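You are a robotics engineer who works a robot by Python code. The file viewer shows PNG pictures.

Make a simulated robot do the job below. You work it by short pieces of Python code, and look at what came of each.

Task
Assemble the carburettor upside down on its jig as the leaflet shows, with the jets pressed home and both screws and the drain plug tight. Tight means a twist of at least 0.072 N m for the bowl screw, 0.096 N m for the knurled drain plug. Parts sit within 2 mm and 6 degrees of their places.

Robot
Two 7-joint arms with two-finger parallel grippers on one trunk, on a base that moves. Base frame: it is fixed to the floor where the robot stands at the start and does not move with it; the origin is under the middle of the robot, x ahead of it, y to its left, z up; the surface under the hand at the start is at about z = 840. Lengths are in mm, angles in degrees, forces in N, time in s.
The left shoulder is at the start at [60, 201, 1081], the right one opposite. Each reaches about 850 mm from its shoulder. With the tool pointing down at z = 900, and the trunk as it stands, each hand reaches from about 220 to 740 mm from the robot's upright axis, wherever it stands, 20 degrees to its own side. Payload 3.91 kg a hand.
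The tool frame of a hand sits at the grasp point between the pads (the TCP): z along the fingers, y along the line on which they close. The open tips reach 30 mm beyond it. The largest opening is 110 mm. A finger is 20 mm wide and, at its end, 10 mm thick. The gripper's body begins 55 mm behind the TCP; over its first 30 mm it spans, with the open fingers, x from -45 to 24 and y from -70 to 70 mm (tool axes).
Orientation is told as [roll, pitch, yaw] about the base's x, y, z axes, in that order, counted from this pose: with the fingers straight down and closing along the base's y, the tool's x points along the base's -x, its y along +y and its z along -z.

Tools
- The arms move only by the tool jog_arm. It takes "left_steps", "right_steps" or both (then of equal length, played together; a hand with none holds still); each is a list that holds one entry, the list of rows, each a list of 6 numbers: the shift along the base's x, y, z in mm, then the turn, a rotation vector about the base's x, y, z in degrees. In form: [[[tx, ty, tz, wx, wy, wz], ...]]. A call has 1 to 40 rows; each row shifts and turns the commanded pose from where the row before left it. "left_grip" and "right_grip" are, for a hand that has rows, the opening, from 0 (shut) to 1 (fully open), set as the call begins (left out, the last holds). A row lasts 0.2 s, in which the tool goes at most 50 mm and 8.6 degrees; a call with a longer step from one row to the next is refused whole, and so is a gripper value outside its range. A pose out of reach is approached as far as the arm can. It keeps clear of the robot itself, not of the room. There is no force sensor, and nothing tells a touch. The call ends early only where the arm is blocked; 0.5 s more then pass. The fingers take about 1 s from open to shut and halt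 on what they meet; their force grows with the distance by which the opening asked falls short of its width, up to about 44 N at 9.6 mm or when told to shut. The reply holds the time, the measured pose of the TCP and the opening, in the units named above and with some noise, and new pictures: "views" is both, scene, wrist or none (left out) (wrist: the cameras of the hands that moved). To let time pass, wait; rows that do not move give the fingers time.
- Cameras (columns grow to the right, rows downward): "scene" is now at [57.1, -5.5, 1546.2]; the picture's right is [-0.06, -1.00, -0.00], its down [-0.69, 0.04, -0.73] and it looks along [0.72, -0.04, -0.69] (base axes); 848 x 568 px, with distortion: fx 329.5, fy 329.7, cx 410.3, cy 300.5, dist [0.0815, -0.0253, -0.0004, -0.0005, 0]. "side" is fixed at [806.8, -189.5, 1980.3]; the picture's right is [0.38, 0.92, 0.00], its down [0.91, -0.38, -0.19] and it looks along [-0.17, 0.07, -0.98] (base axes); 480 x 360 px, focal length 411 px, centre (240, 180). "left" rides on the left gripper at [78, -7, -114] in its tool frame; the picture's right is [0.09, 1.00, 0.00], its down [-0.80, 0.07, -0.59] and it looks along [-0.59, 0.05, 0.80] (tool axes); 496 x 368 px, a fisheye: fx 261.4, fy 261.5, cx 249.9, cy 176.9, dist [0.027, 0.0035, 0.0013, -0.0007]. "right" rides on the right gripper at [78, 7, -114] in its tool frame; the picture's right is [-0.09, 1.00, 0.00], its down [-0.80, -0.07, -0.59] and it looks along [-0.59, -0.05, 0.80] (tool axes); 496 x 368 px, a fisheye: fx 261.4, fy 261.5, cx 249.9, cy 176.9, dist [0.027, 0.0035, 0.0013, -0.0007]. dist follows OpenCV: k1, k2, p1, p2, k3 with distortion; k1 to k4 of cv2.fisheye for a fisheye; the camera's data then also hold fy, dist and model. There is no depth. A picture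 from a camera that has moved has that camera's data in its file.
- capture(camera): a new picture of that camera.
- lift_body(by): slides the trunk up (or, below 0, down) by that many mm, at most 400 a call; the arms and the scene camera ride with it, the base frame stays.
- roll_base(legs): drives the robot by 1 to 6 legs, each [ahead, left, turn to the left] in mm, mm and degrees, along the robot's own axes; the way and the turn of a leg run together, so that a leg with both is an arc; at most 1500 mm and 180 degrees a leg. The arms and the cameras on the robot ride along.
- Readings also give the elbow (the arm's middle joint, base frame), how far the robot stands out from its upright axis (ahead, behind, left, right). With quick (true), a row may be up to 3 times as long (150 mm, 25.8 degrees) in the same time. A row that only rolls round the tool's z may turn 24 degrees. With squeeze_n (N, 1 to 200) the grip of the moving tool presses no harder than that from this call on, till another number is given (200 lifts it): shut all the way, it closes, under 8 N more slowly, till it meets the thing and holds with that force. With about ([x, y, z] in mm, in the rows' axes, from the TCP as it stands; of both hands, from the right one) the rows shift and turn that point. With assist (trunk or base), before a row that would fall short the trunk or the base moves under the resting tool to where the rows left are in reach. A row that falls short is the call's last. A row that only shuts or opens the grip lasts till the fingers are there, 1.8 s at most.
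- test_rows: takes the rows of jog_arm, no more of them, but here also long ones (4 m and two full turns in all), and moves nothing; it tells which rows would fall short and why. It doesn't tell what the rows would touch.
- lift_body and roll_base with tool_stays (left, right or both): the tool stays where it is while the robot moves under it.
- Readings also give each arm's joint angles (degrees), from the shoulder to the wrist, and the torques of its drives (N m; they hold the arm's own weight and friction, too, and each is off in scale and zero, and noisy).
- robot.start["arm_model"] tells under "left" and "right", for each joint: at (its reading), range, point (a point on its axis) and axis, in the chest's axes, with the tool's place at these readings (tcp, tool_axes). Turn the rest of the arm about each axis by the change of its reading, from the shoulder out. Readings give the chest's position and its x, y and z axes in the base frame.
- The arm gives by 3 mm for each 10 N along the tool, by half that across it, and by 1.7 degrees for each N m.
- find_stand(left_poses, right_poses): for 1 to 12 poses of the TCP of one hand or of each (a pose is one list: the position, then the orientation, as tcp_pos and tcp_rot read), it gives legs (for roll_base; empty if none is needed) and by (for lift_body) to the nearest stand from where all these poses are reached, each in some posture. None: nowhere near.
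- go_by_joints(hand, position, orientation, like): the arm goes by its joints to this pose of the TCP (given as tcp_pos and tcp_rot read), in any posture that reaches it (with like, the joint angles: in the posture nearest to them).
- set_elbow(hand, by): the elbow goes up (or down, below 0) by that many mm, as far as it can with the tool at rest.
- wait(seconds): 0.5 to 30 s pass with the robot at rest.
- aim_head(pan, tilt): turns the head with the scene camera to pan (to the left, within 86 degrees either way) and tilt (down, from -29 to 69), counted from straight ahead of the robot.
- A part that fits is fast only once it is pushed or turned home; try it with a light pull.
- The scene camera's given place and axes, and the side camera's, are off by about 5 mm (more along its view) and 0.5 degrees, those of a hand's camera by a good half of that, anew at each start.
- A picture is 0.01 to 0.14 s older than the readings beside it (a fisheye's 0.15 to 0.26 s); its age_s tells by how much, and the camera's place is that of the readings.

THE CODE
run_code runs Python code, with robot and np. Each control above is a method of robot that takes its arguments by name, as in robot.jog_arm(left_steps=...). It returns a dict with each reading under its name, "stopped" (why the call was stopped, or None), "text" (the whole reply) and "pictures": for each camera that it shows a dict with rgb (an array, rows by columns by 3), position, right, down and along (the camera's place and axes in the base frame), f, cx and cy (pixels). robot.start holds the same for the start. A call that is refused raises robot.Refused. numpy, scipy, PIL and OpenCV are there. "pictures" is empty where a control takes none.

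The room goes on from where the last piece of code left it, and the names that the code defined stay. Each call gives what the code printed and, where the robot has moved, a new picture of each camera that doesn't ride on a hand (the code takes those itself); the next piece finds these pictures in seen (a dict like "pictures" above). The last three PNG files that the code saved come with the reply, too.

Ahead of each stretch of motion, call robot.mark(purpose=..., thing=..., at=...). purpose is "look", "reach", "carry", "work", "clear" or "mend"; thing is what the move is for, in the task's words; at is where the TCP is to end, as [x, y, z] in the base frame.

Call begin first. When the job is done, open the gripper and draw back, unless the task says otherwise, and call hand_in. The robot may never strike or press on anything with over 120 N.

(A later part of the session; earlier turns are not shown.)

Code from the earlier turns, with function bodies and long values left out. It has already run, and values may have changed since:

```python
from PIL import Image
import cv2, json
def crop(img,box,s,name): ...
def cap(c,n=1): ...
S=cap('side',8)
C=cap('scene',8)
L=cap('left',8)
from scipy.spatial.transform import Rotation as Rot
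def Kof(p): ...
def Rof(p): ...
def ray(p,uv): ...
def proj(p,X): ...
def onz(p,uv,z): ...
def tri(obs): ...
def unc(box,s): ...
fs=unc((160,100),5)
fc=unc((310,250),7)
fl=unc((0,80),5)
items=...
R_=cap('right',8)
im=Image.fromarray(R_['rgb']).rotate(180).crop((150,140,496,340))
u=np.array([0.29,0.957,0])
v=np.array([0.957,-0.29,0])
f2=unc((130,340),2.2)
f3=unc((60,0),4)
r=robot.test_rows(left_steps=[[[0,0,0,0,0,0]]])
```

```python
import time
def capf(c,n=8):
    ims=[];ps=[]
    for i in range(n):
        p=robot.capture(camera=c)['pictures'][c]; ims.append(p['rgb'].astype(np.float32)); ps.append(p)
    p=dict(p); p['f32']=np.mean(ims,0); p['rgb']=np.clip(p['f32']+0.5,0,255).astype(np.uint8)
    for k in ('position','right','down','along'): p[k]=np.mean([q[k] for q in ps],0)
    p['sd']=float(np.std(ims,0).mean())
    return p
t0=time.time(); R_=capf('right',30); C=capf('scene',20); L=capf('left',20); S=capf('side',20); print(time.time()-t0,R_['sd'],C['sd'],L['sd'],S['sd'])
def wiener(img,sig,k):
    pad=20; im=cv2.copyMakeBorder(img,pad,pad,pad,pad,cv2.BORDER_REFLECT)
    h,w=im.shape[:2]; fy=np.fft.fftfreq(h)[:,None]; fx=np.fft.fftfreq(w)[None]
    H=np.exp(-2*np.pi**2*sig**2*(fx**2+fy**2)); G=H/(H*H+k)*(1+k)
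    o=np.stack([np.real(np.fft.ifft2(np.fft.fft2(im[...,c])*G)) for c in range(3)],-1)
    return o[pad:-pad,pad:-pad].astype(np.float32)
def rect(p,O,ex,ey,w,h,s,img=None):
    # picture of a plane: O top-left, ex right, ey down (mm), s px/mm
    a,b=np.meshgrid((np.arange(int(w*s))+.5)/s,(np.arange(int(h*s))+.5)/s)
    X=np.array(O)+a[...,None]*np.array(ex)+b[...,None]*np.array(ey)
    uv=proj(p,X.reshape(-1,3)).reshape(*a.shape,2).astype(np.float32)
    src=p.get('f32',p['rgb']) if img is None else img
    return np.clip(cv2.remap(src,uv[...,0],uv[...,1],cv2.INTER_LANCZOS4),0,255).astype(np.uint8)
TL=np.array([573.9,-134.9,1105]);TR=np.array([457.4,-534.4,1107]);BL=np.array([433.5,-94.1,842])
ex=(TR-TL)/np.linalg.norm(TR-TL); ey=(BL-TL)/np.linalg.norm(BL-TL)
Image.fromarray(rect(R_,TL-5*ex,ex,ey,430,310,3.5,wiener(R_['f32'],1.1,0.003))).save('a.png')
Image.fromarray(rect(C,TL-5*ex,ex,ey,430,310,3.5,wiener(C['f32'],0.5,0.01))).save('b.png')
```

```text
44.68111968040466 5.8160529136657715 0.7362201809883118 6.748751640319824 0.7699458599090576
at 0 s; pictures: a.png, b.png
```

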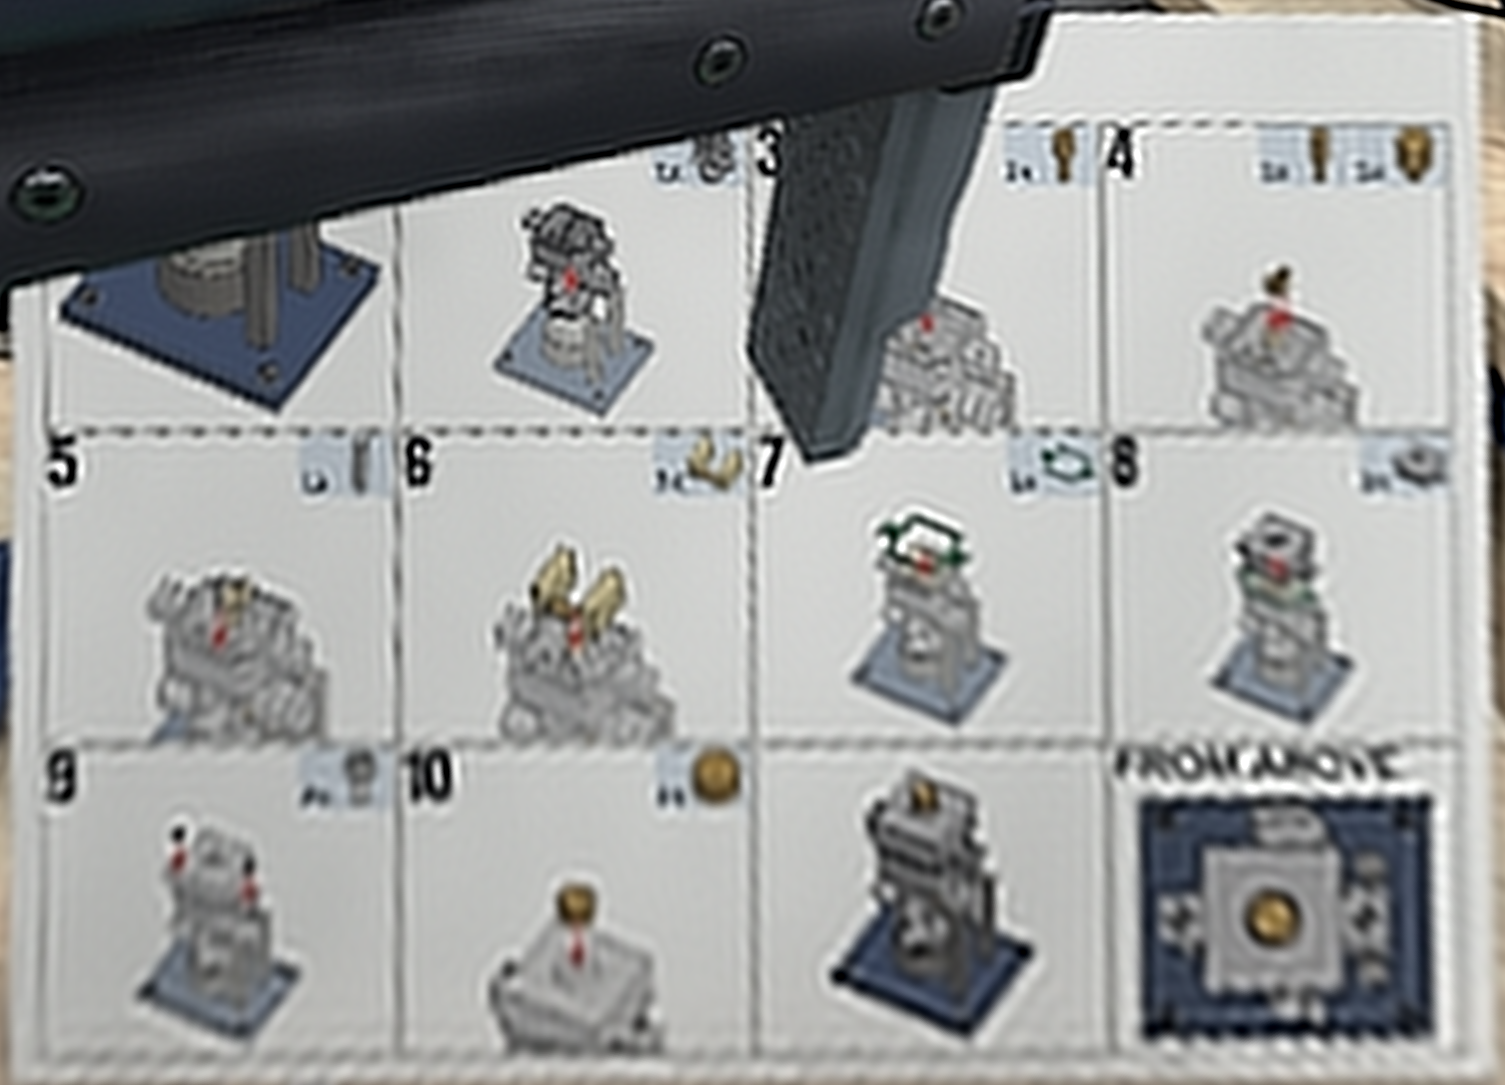

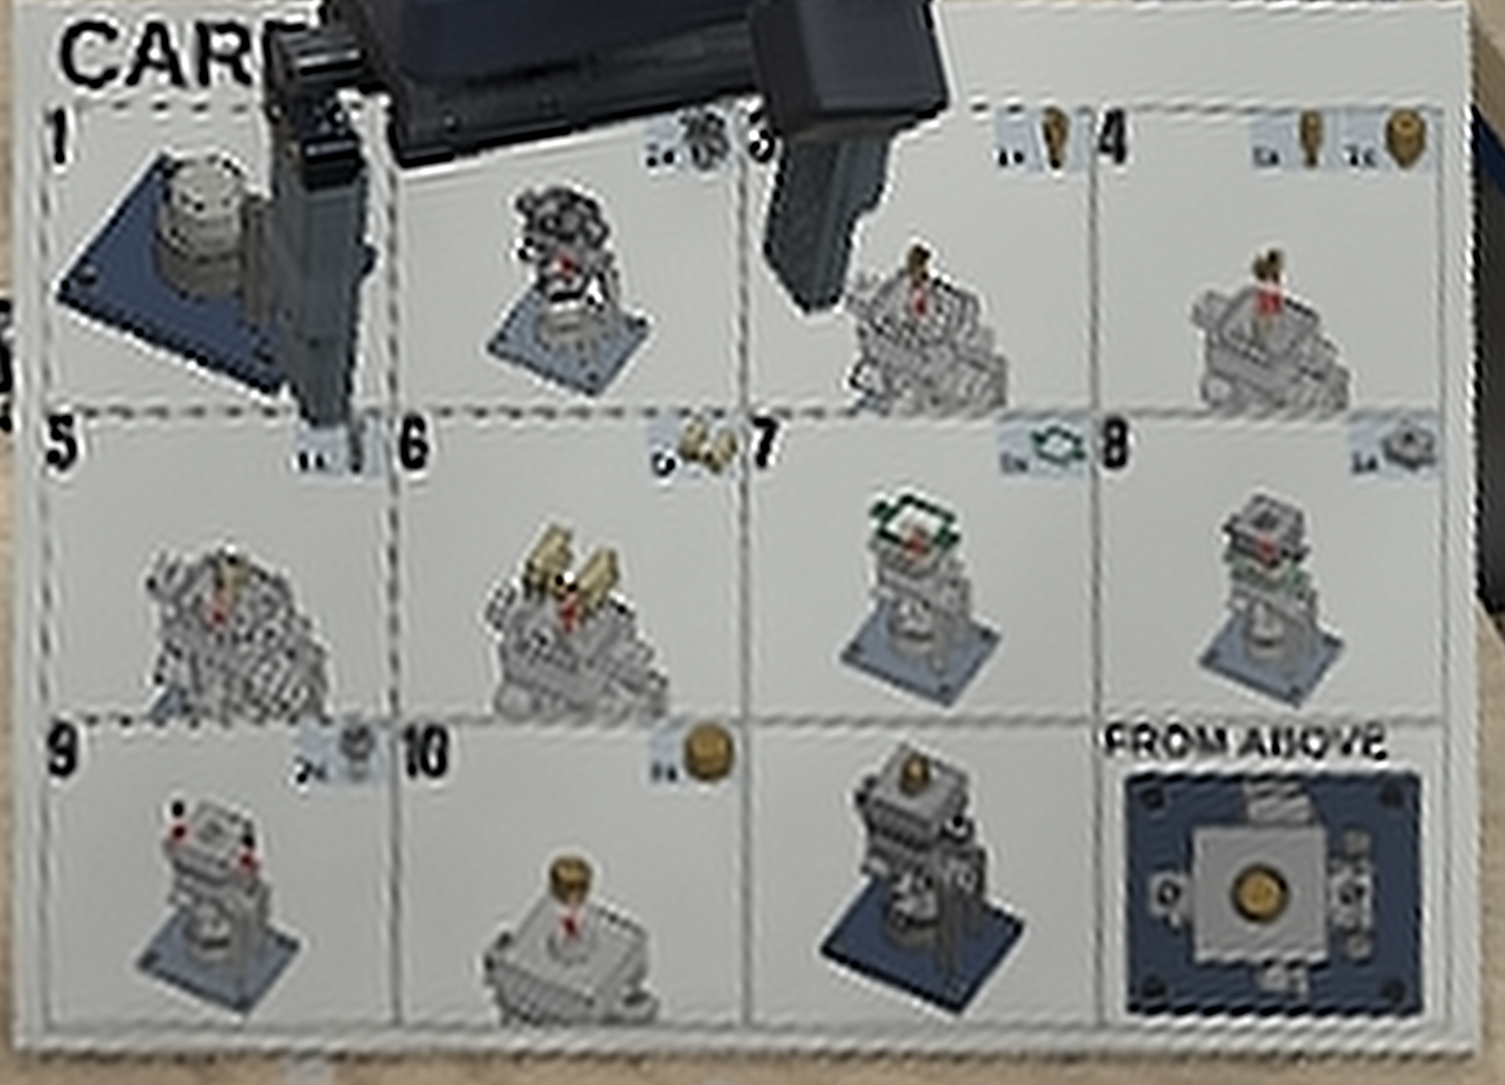

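```python
def grid(img,O,ex,ey,s,step=50,col=(255,0,0)):
    img=img.copy()
    h,w=img.shape[:2]
    for a in np.arange(0,w/s,step):
        cv2.line(img,(int(a*s),0),(int(a*s),8),col,1); 
        cv2.putText(img,'%d'%round((np.array(O)+a*np.array(ex))@np.abs(ex)),(int(a*s)+2,20),0,0.4,col,1)
    for b in np.arange(0,h/s,step):
        cv2.line(img,(0,int(b*s)),(8,int(b*s)),col,1)
        cv2.putText(img,'%d'%round((np.array(O)+b*np.array(ey))@np.abs(ey)),(10,int(b*s)+4),0,0.4,col,1)
    return img
O=[300,400,150]; Image.fromarray(grid(rect(S,O,[0,-1,0],[-1,0,0],800,700,1.3),O,[0,-1,0],[-1,0,0],1.3)).save('a.png')
crop(wiener(S['f32'],0.5,0.01).clip(0,255).astype(np.uint8),(160,278,205,328),20,'b.png')
crop(wiener(L['f32'],0.5,0.01).clip(0,255).astype(np.uint8),(18,210,68,265),18,'c.png')
```

```text
at 0 s; pictures: a.png, b.png, c.png
```

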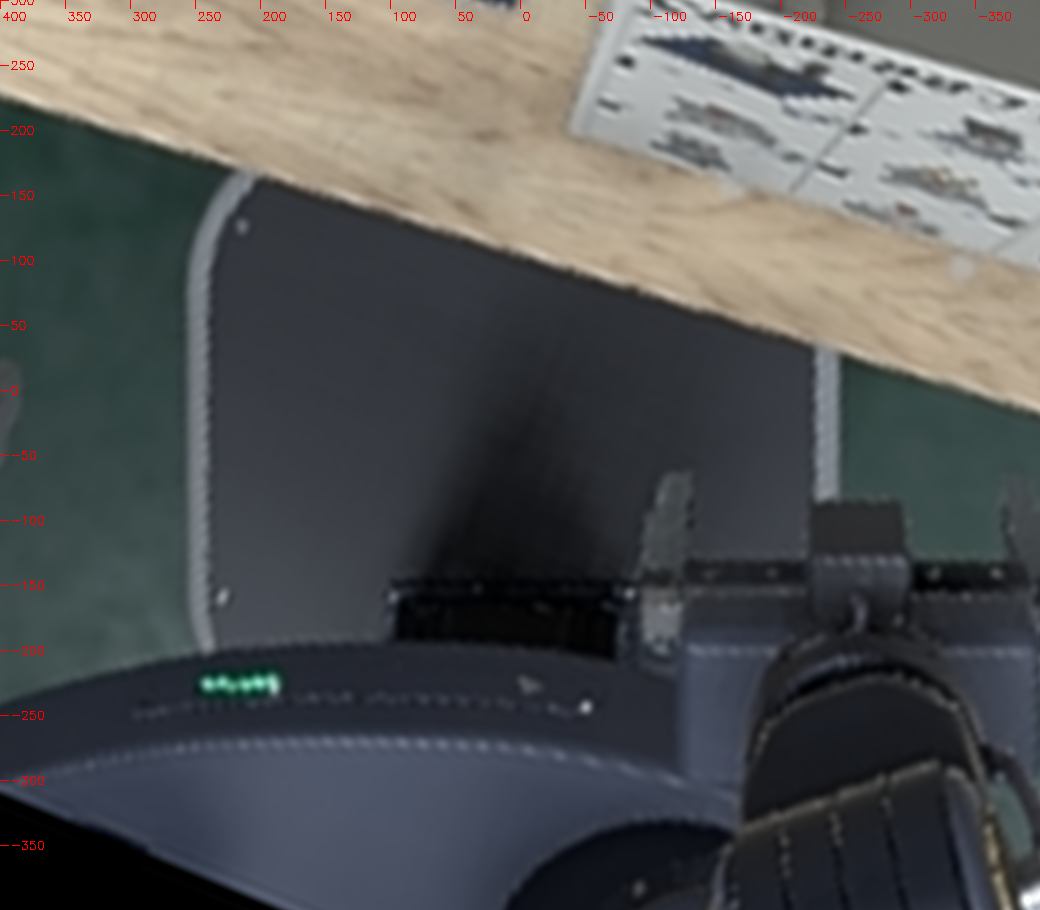

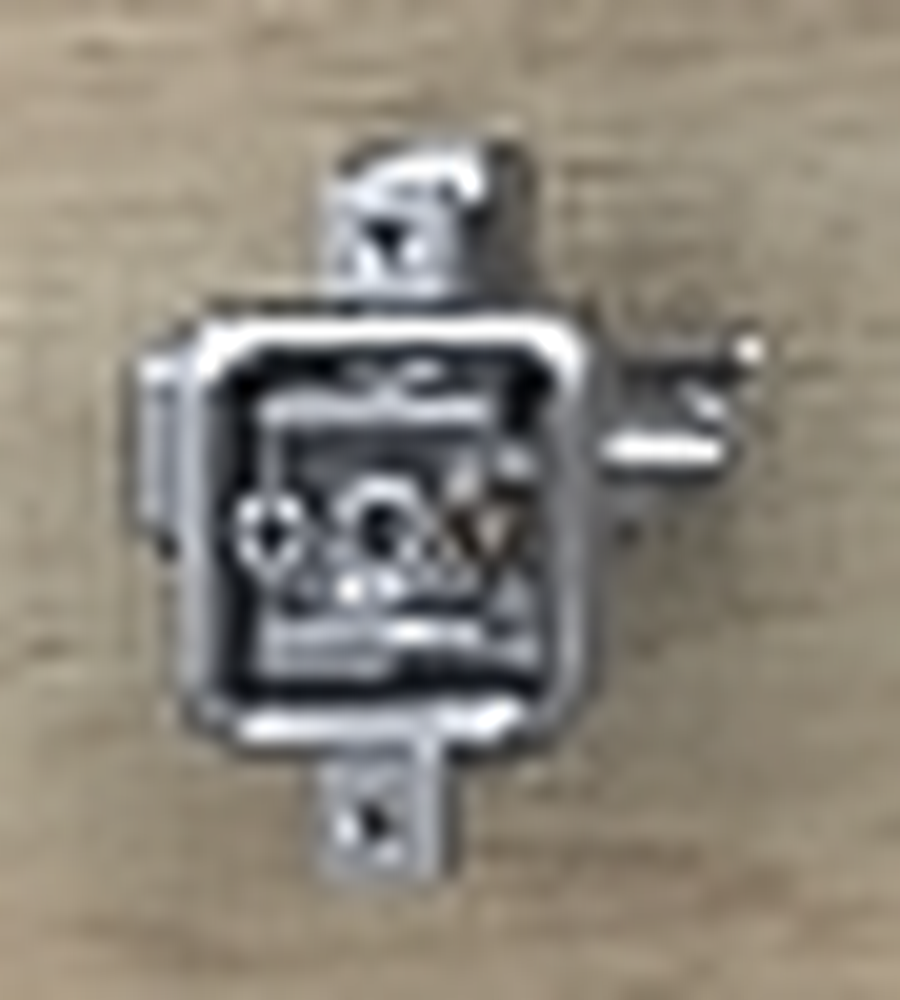

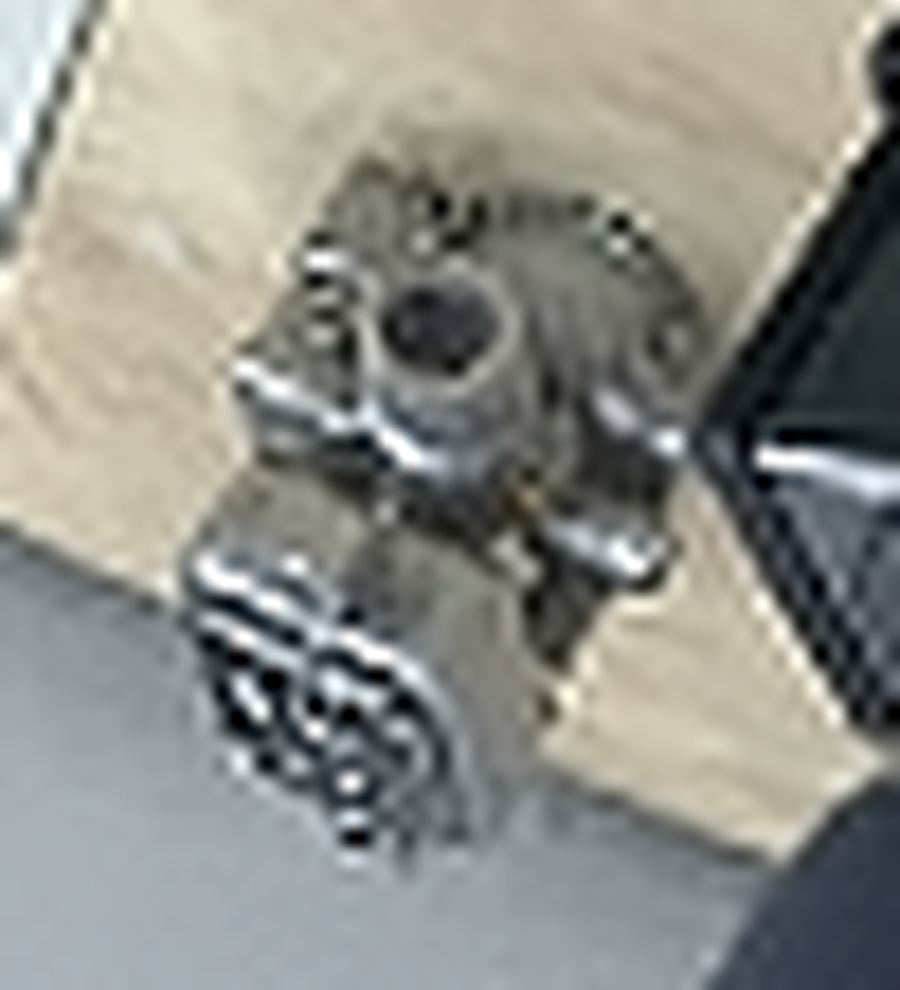

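```python
from scipy.optimize import least_squares
AM=robot.start['arm_model']
def fk(h,q):
    m=AM[h]; T=np.eye(4); pts=[];axs=[]
    for i in range(7):
        a=np.array(m['axis'][i]); a=a/np.linalg.norm(a); p=np.array(m['point'][i])
        pts.append(T[:3,:3]@p+T[:3,3]); axs.append(T[:3,:3]@a)
        Rm=Rot.from_rotvec(a*np.radians(q[i]-m['at'][i])).as_matrix()
        E=np.eye(4);E[:3,:3]=Rm;E[:3,3]=p-Rm@p; T=T@E
    return T[:3,:3]@np.array(m['tcp'])+T[:3,3], T[:3,:3]@np.array(m['tool_axes']).T, np.array(pts), np.array(axs)
R0=np.diag([-1.,1,-1])
def Rtool(rpy): return Rot.from_euler('xyz',rpy,degrees=True).as_matrix()@R0
def rpy_of(Rm): return Rot.from_matrix(Rm@R0.T).as_euler('xyz',degrees=True)
def Rz(a): return Rot.from_euler('z',a,degrees=True).as_matrix()
# bench frame from jig bolts / edges
e=onz(S,[(49,118),(454,81)],840); d=e[1]-e[0]; H0=np.degrees(np.arctan2(d[1],d[0]))-90; print('bench heading',H0)
RT=Rz(H0)
def toT(X): return np.array(X,float)@RT
def frT(X): return np.array(X,float)@RT.T
def ik(h,chest,Rc,pos,Rm,q0,elb=None,w=0.02):
    lo=np.array(AM[h]['range'])[:,0]+2; hi=np.array(AM[h]['range'])[:,1]-2
    p=Rc.T@(pos-chest); Rr=Rc.T@Rm
    def f(q):
        t,Rq,pts,_=fk(h,q)
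        return np.r_[t-p,200*Rot.from_matrix(Rq@Rr.T).as_rotvec(),w*(q-q0)]
    s=least_squares(f,np.clip(q0,lo+.1,hi-.1),bounds=(lo,hi))
    t,Rq,pts,_=fk(h,s.x)
    return s.x,np.linalg.norm(s.fun[:6]),pts@Rc.T+chest
a_,b_=np.meshgrid(np.linspace(0,1,43),np.linspace(0,1,31))
LEAF=(TL+a_[...,None]*(TR-TL)+b_[...,None]*(BL-TL)).reshape(-1,3)
def segd(Pn,a,b):
    d=b-a;t=np.clip((Pn-a)@d/(d@d),0,1); return np.linalg.norm(Pn-a-t[:,None]*d,axis=1).min()
body=np.array([851.5,-370.3,935])
ee=onz(S,[unc((160,278),20)(388,238),unc((160,278),20)(372,820)],935); print(ee,np.linalg.norm(ee[1]-ee[0]),np.degrees(np.arctan2(*(ee[1]-ee[0])[1::-1])))
print('body T',toT(body),'leaf',toT(TL),toT(BL),'jig',toT([549,-27,900]))
for rel,vv in [(-90,160),(-75,150),(-60,142)]:
  for uu in (150,200,250):
    for tilt in (0,10,15):
        ch=frT([vv,uu,1146]); Rc=Rz(H0+rel)
        Rm=Rz(-24)@Rot.from_euler('y',-tilt,degrees=True).as_matrix()@R0
        q,err,pts=ik('left',ch,Rc,body+[0,0,10],Rm,np.array([-23.-rel-30,40,-4,60,-18,78,24]))
        print(rel,uu,tilt,'err %.1f'%err,q.round(0),'elbow',toT(pts[3]).round(0),'clear %.0f %.0f'%(segd(LEAF,pts[1],pts[3]),segd(LEAF,pts[3],pts[5])))
```

```text
bench heading -17.09838795230509
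[[ 818.96 -357.69  935.  ]
 [ 882.29 -384.12  935.  ]] 68.62724607620899 -22.650203412366288
body T [ 922.74 -103.58  935.  ] leaf [ 588.2   39.8 1105. ] [442.01  37.51 842.  ] jig [532.67 135.61 900.  ]
-90 150 0 err 0.0 [69. 48. -2. 48. -6. 65. 15.] elbow [ 659.    1. 1279.] clear 130 187
-90 150 10 err 0.0 [66. 42. -5. 61. -8. 49. 17.] elbow [ 642.    1. 1312.] clear 151 201
-90 150 15 err 0.0 [ 65.  40.  -6.  67. -10.  40.  20.] elbow [ 635.    0. 1323.] clear 158 201
-90 200 0 err 0.0 [64. 53. -2. 39. -7. 70. 19.] elbow [ 659.   26. 1256.] clear 120 167
-90 200 10 err 0.0 [ 62.  46.  -5.  54. -10.  52.  23.] elbow [ 643.   26. 1294.] clear 146 190
-90 200 15 err 0.0 [ 60.  44.  -7.  60. -12.  44.  25.] elbow [ 635.   25. 1308.] clear 155 192
-90 250 0 err 0.0 [61. 60. -1. 26. -9. 77. 23.] elbow [ 659.   48. 1219.] clear 105 134
-90 250 10 err 0.0 [ 58.  51.  -5.  45. -11.  58.  27.] elbow [ 643.   51. 1270.] clear 141 172
-90 250 15 err 0.0 [ 56.  48.  -7.  52. -13.  49.  30.] elbow [ 635.   49. 1286.] clear 153 179
-75 150 0 err 0.0 [ 48.  56.  -4.  37. -10.  71.  20.] elbow [ 660.   32. 1251.] clear 118 163
-75 150 10 err 0.0 [ 45.  49.  -7.  53. -13.  53.  24.] elbow [ 645.   34. 1290.] clear 145 188
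-75 150 15 err 0.0 [ 43.  47.  -9.  59. -15.  45.  27.] elbow [ 637.   33. 1304.] clear 154 191
-75 200 0 err 0.0 [ 45.  64.  -2.  23. -12.  79.  24.] elbow [ 659.   51. 1210.] clear 101 127
-75 200 10 err 0.0 [ 41.  55.  -7.  43. -14.  59.  28.] elbow [ 644.   57. 1265.] clear 140 168
-75 200 15 err 0.0 [ 40.  52.  -9.  50. -16.  50.  31.] elbow [ 636.   56. 1282.] clear 152 176
-75 250 0 err 9.0 [ 41.  74.  -0.   4. -15.  86.  25.] elbow [ 648.   70. 1159.] clear 78 86
-75 250 10 err 0.0 [ 39.  63.  -6.  28. -15.  67.  31.] elbow [ 642.   77. 1225.] clear 125 136
-75 250 15 err 0.0 [ 37.  59.  -9.  38. -17.  57.  34.] elbow [ 635.   78. 1249.] clear 143 152
-60 150 0 err 1.7 [ 30.  77.  -2.   4. -15.  88.  21.] elbow [ 646.   46. 1159.] clear 61 79
-60 150 10 err 0.0 [ 27.  63.  -7.  36. -16.  63.  28.] elbow [ 637.   60. 1244.] clear 129 148
-60 150 15 err 0.0 [ 25.  60. -10.  44. -18.  54.  31.] elbow [ 630.   61. 1265.] clear 144 161
-60 200 0 err 19.0 [ 27.  78.  -1.   4. -17.  84.  25.] elbow [ 635.   76. 1159.] clear 77 80
-60 200 10 err 0.0 [ 25.  74.  -6.  15. -17.  74.  29.] elbow [ 633.   76. 1188.] clear 96 101
-60 200 15 err 0.0 [ 23.  68.  -9.  29. -19.  62.  32.] elbow [ 627.   81. 1225.] clear 127 131
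-60 250 0 err 38.2 [ 24.  80.  -1.   4. -18.  80.  29.] elbow [ 625.  109. 1158.] clear 95 94
-60 250 10 err 16.5 [ 22.  80.  -4.   4. -19.  76.  31.] elbow [ 619.  102. 1156.] clear 87 85
-60 250 15 err 5.8 [ 22.  81.  -6.   4. -20.  74.  32.] elbow [ 617.   98. 1155.] clear 82 81
at 0 s; pictures: none, as the robot has not moved
```

```python
S0,C0,L0,R0_=S,C,L,R_
ST={}
def upd(r):
    for k,v_ in r.items():
        if k not in('pictures','text'): ST[k]=v_
    return r
def show(r,h='left'):
    print('stopped:',r['stopped'],'| t',r['t'])
    for hh in ([h] if h!='both' else ['left','right']):
        print(hh,'T',toT(r[hh+'_tcp_pos']),'rot',r[hh+'_tcp_rot'],'w',r[hh+'_gripper_width'],'q',r[hh+'_joint angles'],'elbowT',toT(r[hh+'_elbow']).round(0))
def leg_to(vu,rel):
    x,y,hd=ST['robot x, y, heading']; x,y=ST['chest position'][:2]
    g=frT([vu[0],vu[1],0])-[x,y,0]; d=(Rz(hd).T@g)[:2]; th=np.radians(H0+rel-hd)
    V=np.eye(2) if abs(th)<1e-6 else np.array([[np.sin(th)/th,-(1-np.cos(th))/th],[(1-np.cos(th))/th,np.sin(th)/th]])
    w=np.linalg.solve(V,d); return [float(w[0]),float(w[1]),float(np.degrees(th))]
upd(robot.start)
robot.mark(purpose='reach',thing='carburettor body',at=[851,-370,952])
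r=upd(robot.lift_body(by=65)); print(r['text'])
leg=leg_to((153,185),-85); print(leg)
r=upd(robot.roll_base(legs=[leg])); print(r['text']); print(toT(r['chest position']))
L1=capf('left',8)
Image.fromarray(L1['rgb']).rotate(180).resize((992,736),Image.LANCZOS).save('a.png')
Image.fromarray(rect(L1,TL-5*ex,ex,ey,430,310,3.5)).save('b.png')
```

```text
t: 1.4
left_tcp_pos: [417.7, 156.5, 1195.0]
left_tcp_rot: [-0.1, 0.2, 0.1]
left_gripper_width: 110.2
left_joint angles: [-23.2, 14.4, -3.8, 94.6, -18.3, 78.6, 24.3]
left_joint torques: [-4.01, -7.53, 2.57, -6.36, 0.09, 0.11, -0.1]
left_elbow: [138.0, 284.9, 1461.9]
right_tcp_pos: [391.2, -214.3, 1226.0]
right_tcp_rot: [0.1, 0.2, -0.1]
right_gripper_width: 110.0
right_joint angles: [-1.7, 6.1, 14.4, 95.3, -20.8, 84.9, 19.2]
right_joint torques: [-3.75, -7.64, 2.78, -6.97, 0.12, 0.09, 0.0]
right_elbow: [96.7, -315.1, 1463.4]
trunk travel left (down, up): [-590.0, 0.0]
robot x, y, heading: [1.0, 5.2, -0.0]
stands out: [468.0, 287.0, 352.0, 387.0]
chest position: [2.9, 1.0, 1143.7]
chest axes: [[1.0, 0.0, -0.0016], [0.0, 1.0, 0.0002], [0.0016, -0.0002, 1.0]]
head pan, tilt: [-3.5, 43.4]
[25.837052297473228, 270.40753113671826, -102.09838795230509]
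t: 10.2
left_tcp_pos: [277.4, -304.7, 1195.0]
left_tcp_rot: [0.0, 0.2, -98.7]
left_gripper_width: 110.2
left_joint angles: [-23.2, 14.3, -3.8, 94.6, -18.3, 78.7, 24.3]
left_joint torques: [-3.52, -6.99, 2.47, -6.06, 0.04, 0.01, -0.07]
left_elbow: [447.4, -47.8, 1463.6]
right_tcp_pos: [-86.1, -223.4, 1227.5]
right_tcp_rot: [0.0, 0.1, -98.8]
right_gripper_width: 110.0
right_joint angles: [-1.7, 6.0, 14.4, 95.3, -20.8, 85.0, 19.2]
right_joint torques: [-2.82, -7.14, 2.89, -6.77, 0.02, -0.01, 0.03]
right_elbow: [-142.1, 83.3, 1460.0]
trunk travel left (down, up): [-588.0, 2.0]
robot x, y, heading: [186.7, 129.2, -98.6]
stands out: [467.0, 287.0, 353.0, 387.0]
chest position: [185.6, 128.5, 1143.2]
chest axes: [[-0.1518, -0.9884, -0.0014], [0.9884, -0.1518, 0.0002], [-0.0004, -0.0014, 1.0]]
head pan, tilt: [-3.5, 43.4]
stopped in leg 1: the robot was blocked (the scanner: something stands in the base's way); the commanded pose is now the measured one
[ 139.62  177.39 1143.2 ]
at 10 s; pictures: scene, side, a.png, b.png
```

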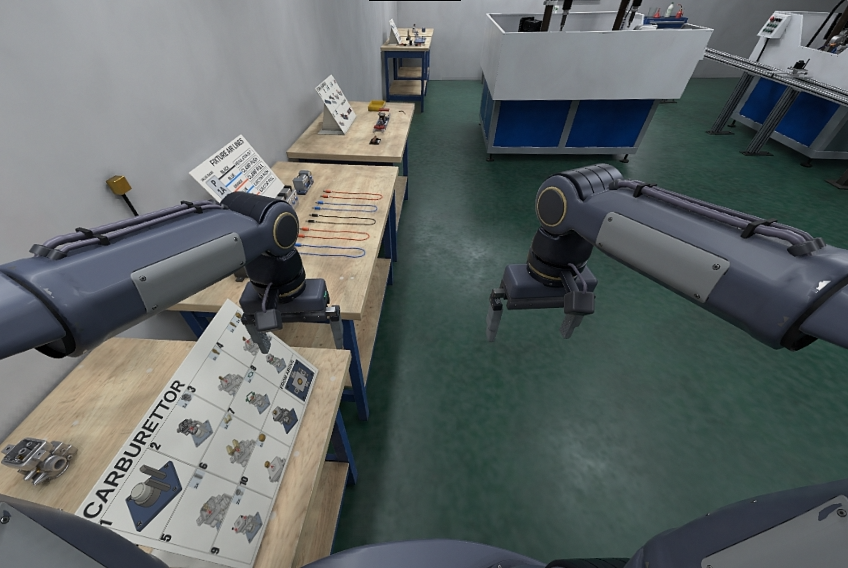

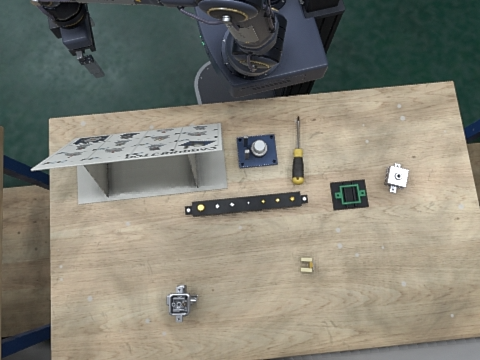

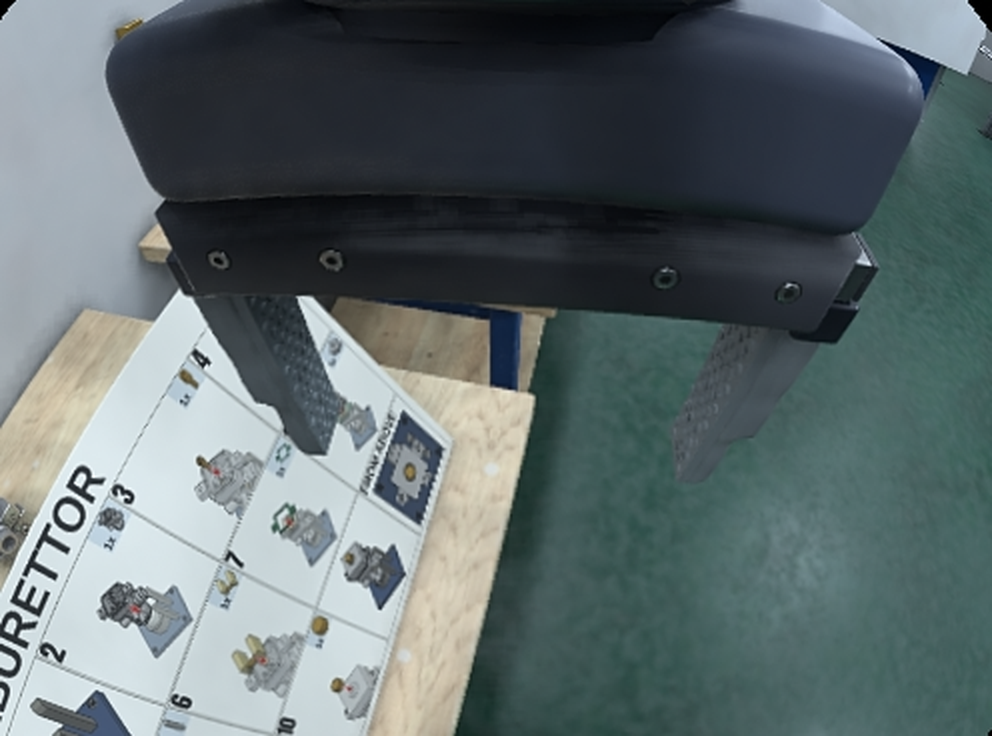

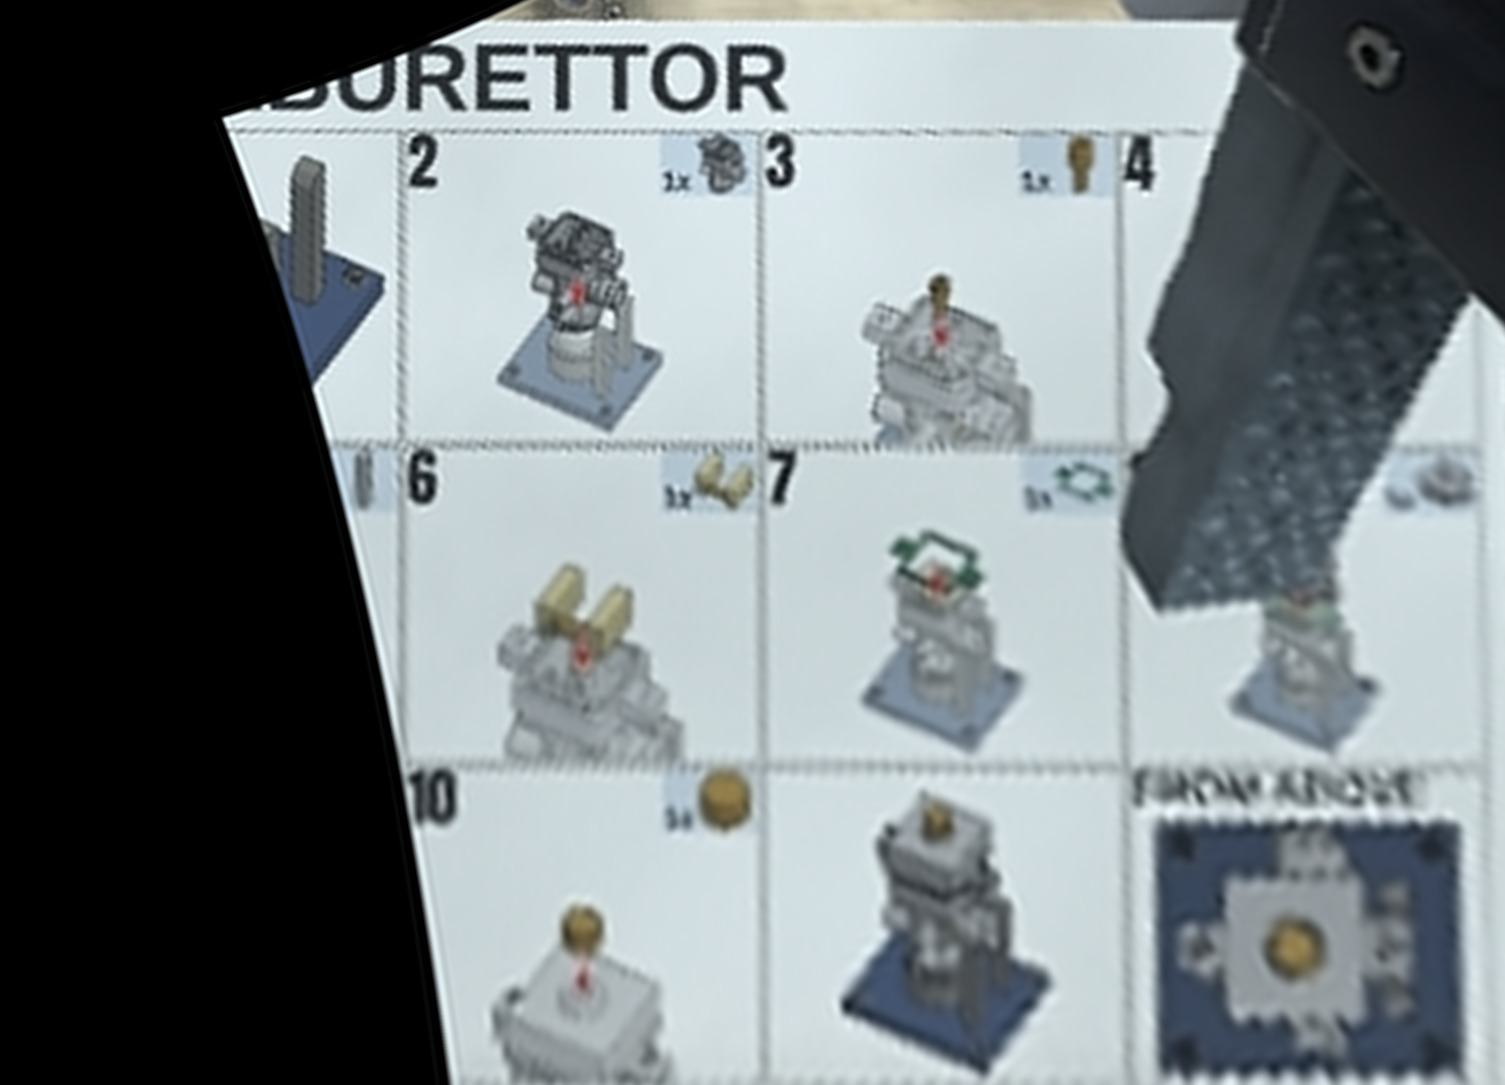

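```python
r=robot.capture(camera='left'); print(r.keys()); print(r['text'])
S1=capf('side',6); C1=capf('scene',8)
CMD={}
def setcmd(r,h): CMD[h]=(np.array(r[h+'_tcp_pos'],float),Rtool(r[h+'_tcp_rot']))
for h in('left','right'): setcmd(ST,h)
def Rt(yawT,pitch=0,roll=0):
    # tool orientation: yaw in bench frame; pitch<0 leans the fingers away from the camera side
    return Rz(H0+yawT)@Rot.from_euler('xyz',[roll,pitch,0],degrees=True).as_matrix()@R0
from scipy.spatial.transform import Slerp
def mkrows(h,way,vmax=45,wmax=8.0,rad=40,ease=True,start=None,nmin=1):
    # way: list of (pos in base frame, R or None); corners rounded; returns rows
    p0,Rs=start or CMD[h]; pts=[p0]+[np.array(w[0],float) for w in way]
    Rl=[Rs]
    for w in way: Rl.append(w[1])
    if Rl[-1] is None: Rl[-1]=[x for x in Rl if x is not None][-1]
    dense=[pts[0]]; marks=[0]
    for i in range(1,len(pts)-1):
        a,b,c=pts[i-1],pts[i],pts[i+1]
        la,lc=np.linalg.norm(b-a),np.linalg.norm(c-b); rr=min(rad,la/2 if i>1 else la*.8,lc/2)
        s=b+(a-b)/max(la,1e-9)*rr; e=b+(c-b)/max(lc,1e-9)*rr
        for t in np.linspace(0,1,41)[1:]: dense.append(dense[marks[-1]]*0+0) if False else None
        last=dense[-1]
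        for t in np.linspace(0,1,41)[1:]: dense.append(last+(s-last)*t)
        for k,t in enumerate(np.linspace(0,1,21)[1:]):
            dense.append((1-t)**2*s+2*t*(1-t)*b+t*t*e)
            if k==9: marks.append(len(dense)-1)
    last=dense[-1]
    for t in np.linspace(0,1,41)[1:]: dense.append(last+(pts[-1]-last)*t)
    marks.append(len(dense)-1); dense=np.array(dense)
    sl=np.r_[0,np.cumsum(np.linalg.norm(np.diff(dense,axis=0),axis=1)+1e-6)]
    ks=[i for i in range(len(Rl)) if Rl[i] is not None]
    sp=Slerp([sl[marks[i]] for i in ks],Rot.from_matrix([Rl[i] for i in ks]))
    Rd=sp(sl); dang=np.degrees((Rd[1:]*Rd[:-1].inv()).magnitude())
    tau=np.r_[0,np.cumsum(np.maximum(np.diff(sl)/vmax,dang/wmax))]
    Tt=tau[-1]
    if ease and Tt>2.5:
        n=int(np.ceil(Tt+1.7)); wv=np.ones(n); wv[0]=.55; wv[-2]=.55;wv[-1]=.2
    else: n=max(nmin,int(np.ceil(Tt-1e-3))); wv=np.ones(n)
    tt=np.r_[0,np.cumsum(wv)]/wv.sum()*Tt
    ss=np.clip(np.interp(tt,tau,sl),0,sl[-1]); Pp=np.array([np.interp(ss,sl,dense[:,k]) for k in range(3)]).T; Rr=sp(ss)
    rows=np.c_[np.diff(Pp,axis=0),np.degrees((Rr[1:]*Rr[:-1].inv()).as_rotvec())]
    return rows
def apply_rows(h,rows):
    p,Rm=CMD[h]; p=p.copy()
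    for w in rows: p=p+w[:3]; Rm=Rot.from_rotvec(np.radians(w[3:])).as_matrix()@Rm
    CMD[h]=(p,Rm)
LOG=[]
def jog(h,rows,grip=None,quiet=False,**kw):
    rows=np.array(rows,float).reshape(-1,6); a={h+'_steps':[rows.tolist()]}
    if grip is not None: a[h+'_grip']=float(grip)/110.
    r=upd(robot.jog_arm(**a,**kw)); apply_rows(h,rows)
    if r['stopped'] or 'commanded pose' in r['text'] or 'short' in r['text']:
        print('!!',r['text'].splitlines()[-1]); 
        if 'commanded pose is now' in r['text']: setcmd(r,h)
    dp=toT(np.array(r[h+'_tcp_pos'])-CMD[h][0]); dr=np.degrees(Rot.from_matrix(Rtool(r[h+'_tcp_rot'])@CMD[h][1].T).as_rotvec())
    LOG.append((h,CMD[h],r[h+'_tcp_pos'],r[h+'_tcp_rot'],r[h+'_joint angles'],r[h+'_joint torques']))
    if not quiet: print(h,'t',r['t'],'T',toT(r[h+'_tcp_pos']),'meas-cmd',dp,toT(dr),'w',r[h+'_gripper_width'],'q',r[h+'_joint angles'],'elb',toT(r[h+'_elbow']).round(0))
    return r
def test(h,rows):
    print(len(rows),'rows:',robot.test_rows(**{h+'_steps':[np.array(rows).tolist()]})['text'])
bT=toT(body); yb=-22.65-H0-90; print(bT,yb,toT(CMD['left'][0]))
for tilt in (0,8):
    rows=mkrows('left',[(frT([690,-60,1190]),Rt(yb,-tilt)),(frT([bT[0],bT[1],1060]),None),(frT([bT[0],bT[1],952]),None)],rad=120)
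    test('left',rows)
    q,err,pts=ik('left',np.array(ST['chest position']),np.array(ST['chest axes']).T,body+[0,0,17],Rt(yb,-tilt),np.array([50,50,-4,40,-10,70,-70.]))
    print(q,err,toT(pts[3]),segd(LEAF,pts[1],pts[3]),segd(LEAF,pts[3],pts[5]))
crop(C1['rgb'],(0,420,100,500),10,'a.png')
```

```text
dict_keys(['stopped', 'text', 'taken', 'pictures'])
taken
[ 922.74 -103.58  935.  ] -95.5516120476949 [ 354.73 -209.67 1195.  ]
18 rows: every row is in reach
[ 55.11  57.68  -3.66  29.67  -8.02  75.94 -69.73] 0.007345374074244231 [ 650.41   28.28 1232.8 ] 107.5468946117945 142.04076100490988
18 rows: every row is in reach
[ 58.84  54.83   0.5   34.95  -3.16  70.74 -73.38] 0.0032059842254069386 [ 654.16   49.43 1245.2 ] 119.4011863073485 155.2442917237924
at 10 s; pictures: scene, side, a.png
```

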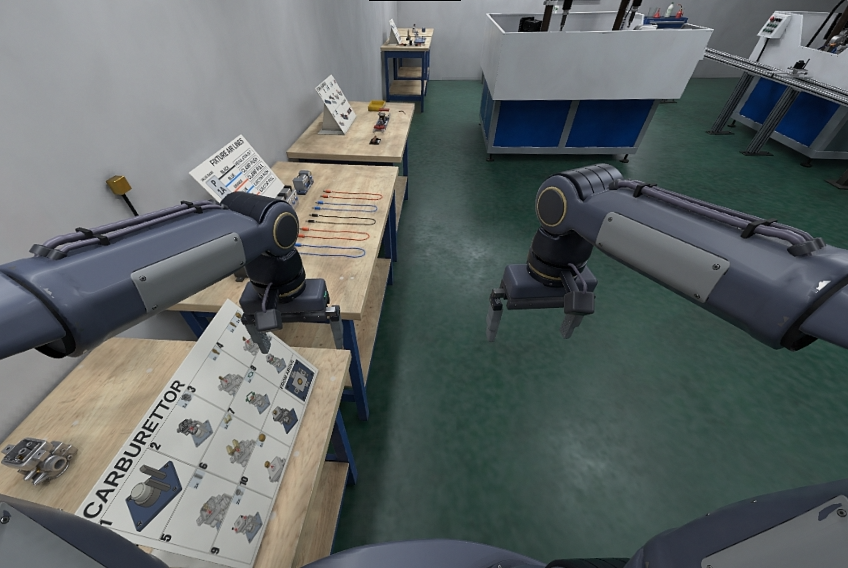

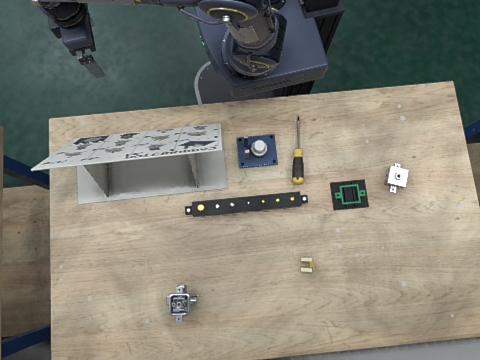

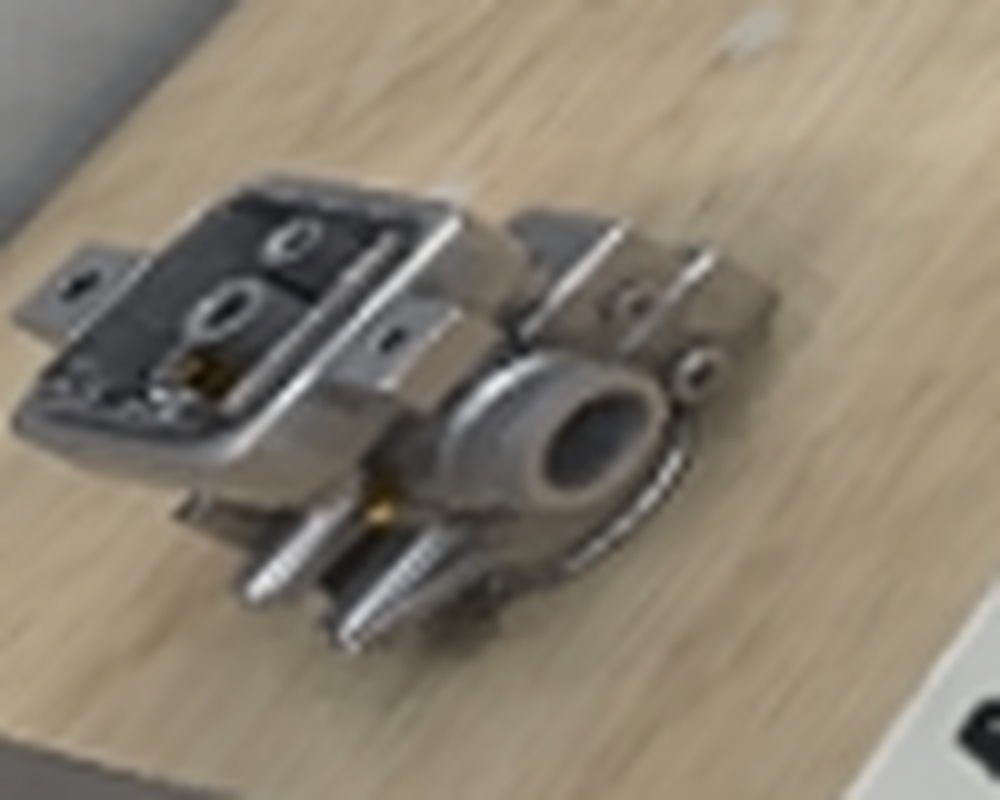

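```python
VIEWS=[]
def snap(h='left',n=6,tag=''):
    p=capf(h,n); p['tcp']=np.array(ST[h+'_tcp_pos']); p['Rt']=Rtool(ST[h+'_tcp_rot']); p['cmd']=CMD[h]; p['tag']=tag; p['h']=h; p['q']=ST[h+'_joint angles']; p['w']=ST[h+'_gripper_width']
    VIEWS.append(p); return p
def save(p,name,s=2,box=None,rot=True,img=None):
    im=Image.fromarray(p['rgb'] if img is None else img)
    if box: im=im.crop(box)
    im=im.resize((int(im.width*s),int(im.height*s)),Image.LANCZOS)
    im.save(name)
rows=mkrows('left',[(frT([690,-80,1190]),Rt(yb)),(frT([815,-90,1140]),None)],rad=120)
r=jog('left',rows)
V1=snap(tag='to body 1'); save(V1,'a.png')
print(V1['position'],V1['Rt'].T@(V1['position']-V1['tcp']))
```

```text
left t 13.9 T [ 814.8   -90.43 1141.  ] meas-cmd [-0.2  -0.43  1.  ] [-0.31 -0.07 -0.15] w 110.2 q [30.0, 26.1, -29.9, 60.6, 1.7, 79.4, -69.6] elb [ 535.   46. 1405.]
[ 775.4 -252.  1255.3] [  76.61   -7.09 -114.72]
at 14 s; pictures: scene, side, a.png
```

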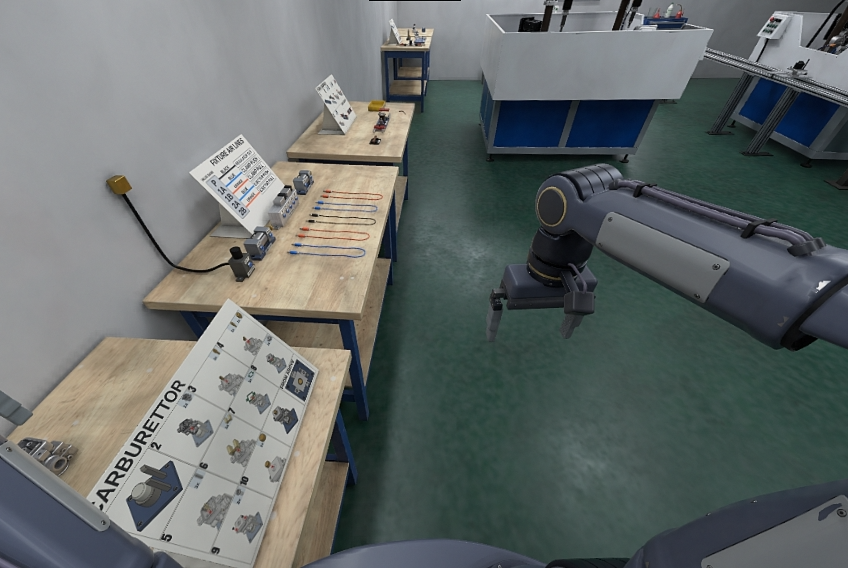

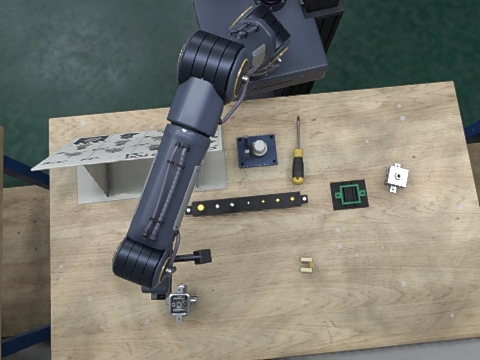

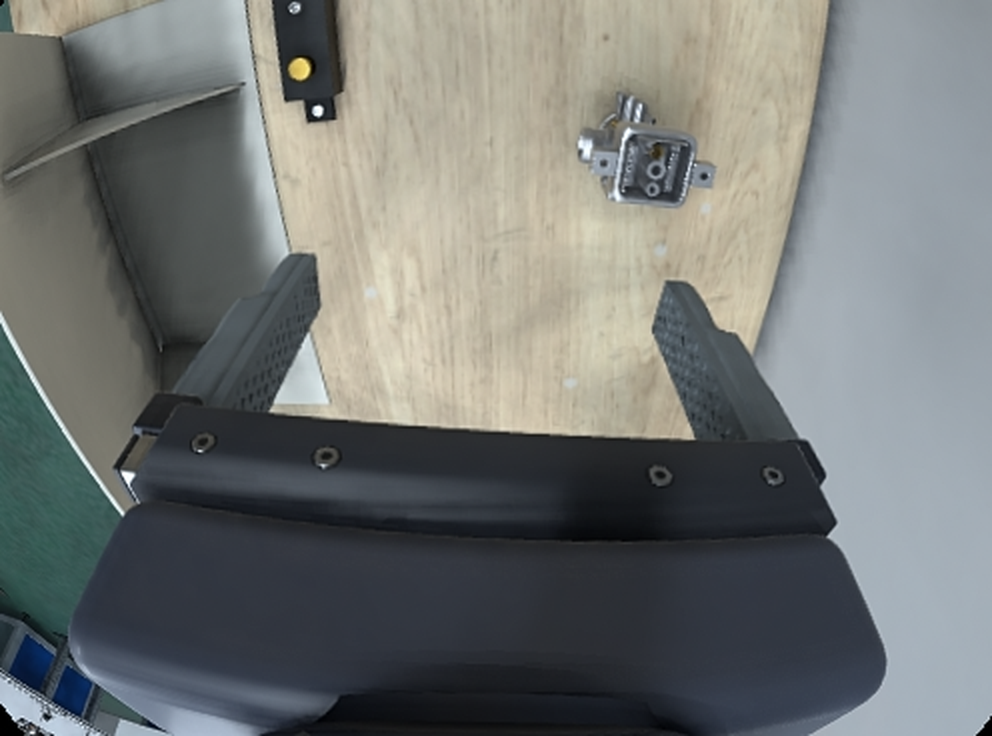

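```python
ps=[robot.capture(camera='left')['pictures']['left'] for i in range(5)]
for p in ps: print(np.array2string(p['position'],precision=3),np.array2string(p['along'],precision=5),np.array2string(p['right'],precision=5))
e1=tri([(S0,unc((160,278),20)(388,238)),(V1,unc((0,0),2)(604,163)),(C1,unc((0,420),10)(393,340))]); e2=tri([(S0,unc((160,278),20)(372,820)),(V1,unc((0,0),2)(705,175)),(C1,unc((0,420),10)(82,284))])
print(toT(e1[0]),e1[1],toT(e2[0]),e2[1])
print('wall',toT(onz(V1,[(414,5),(400,100),(380,175)],840)))
c=(e1[0]+e2[0])/2
rows=mkrows('left',[(frT([toT(c)[0]-12,toT(c)[1],1075]),None),(np.r_[c[:2],1020],None)],rad=60)
test('left',rows)
r=jog('left',rows)
V2=snap(tag='to body 2'); save(V2,'a.png')
```

```text
[ 775.4 -252.  1255.3] [-0.1806 -0.5705 -0.8012] [ 0.9529 -0.303   0.0009]
[ 775.4 -252.  1255.3] [-0.1806 -0.5705 -0.8012] [ 0.9529 -0.303   0.0009]
[ 775.4 -252.  1255.3] [-0.1806 -0.5705 -0.8012] [ 0.9529 -0.303   0.0009]
[ 775.4 -252.  1255.3] [-0.1806 -0.5705 -0.8012] [ 0.9529 -0.303   0.0009]
[ 775.4 -252.  1255.3] [-0.1806 -0.5705 -0.8012] [ 0.9529 -0.303   0.0009]
[ 885.42 -105.22  923.34] [array([-1.04, -1.19]), array([ 2.61, -0.78]), array([-0.26,  0.68])] [ 956.16 -111.33  921.57] [array([-0.66, -0.64]), array([1.6 , 0.02]), array([-0.07,  0.77])]
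wall [[1080.54   20.07  840.  ]
 [1087.48 -151.22  840.  ]
 [1090.61 -320.8   840.  ]]
6 rows: every row is in reach
left t 15.5 T [ 920.22 -108.33 1020.8 ] meas-cmd [-0.57 -0.06  0.8 ] [-0.07  0.31 -0.05] w 110.2 q [48.4, 53.8, -24.9, 27.0, 10.5, 83.8, -74.1] elb [ 633.   10. 1260.]
at 15 s; pictures: scene, side, a.png
```

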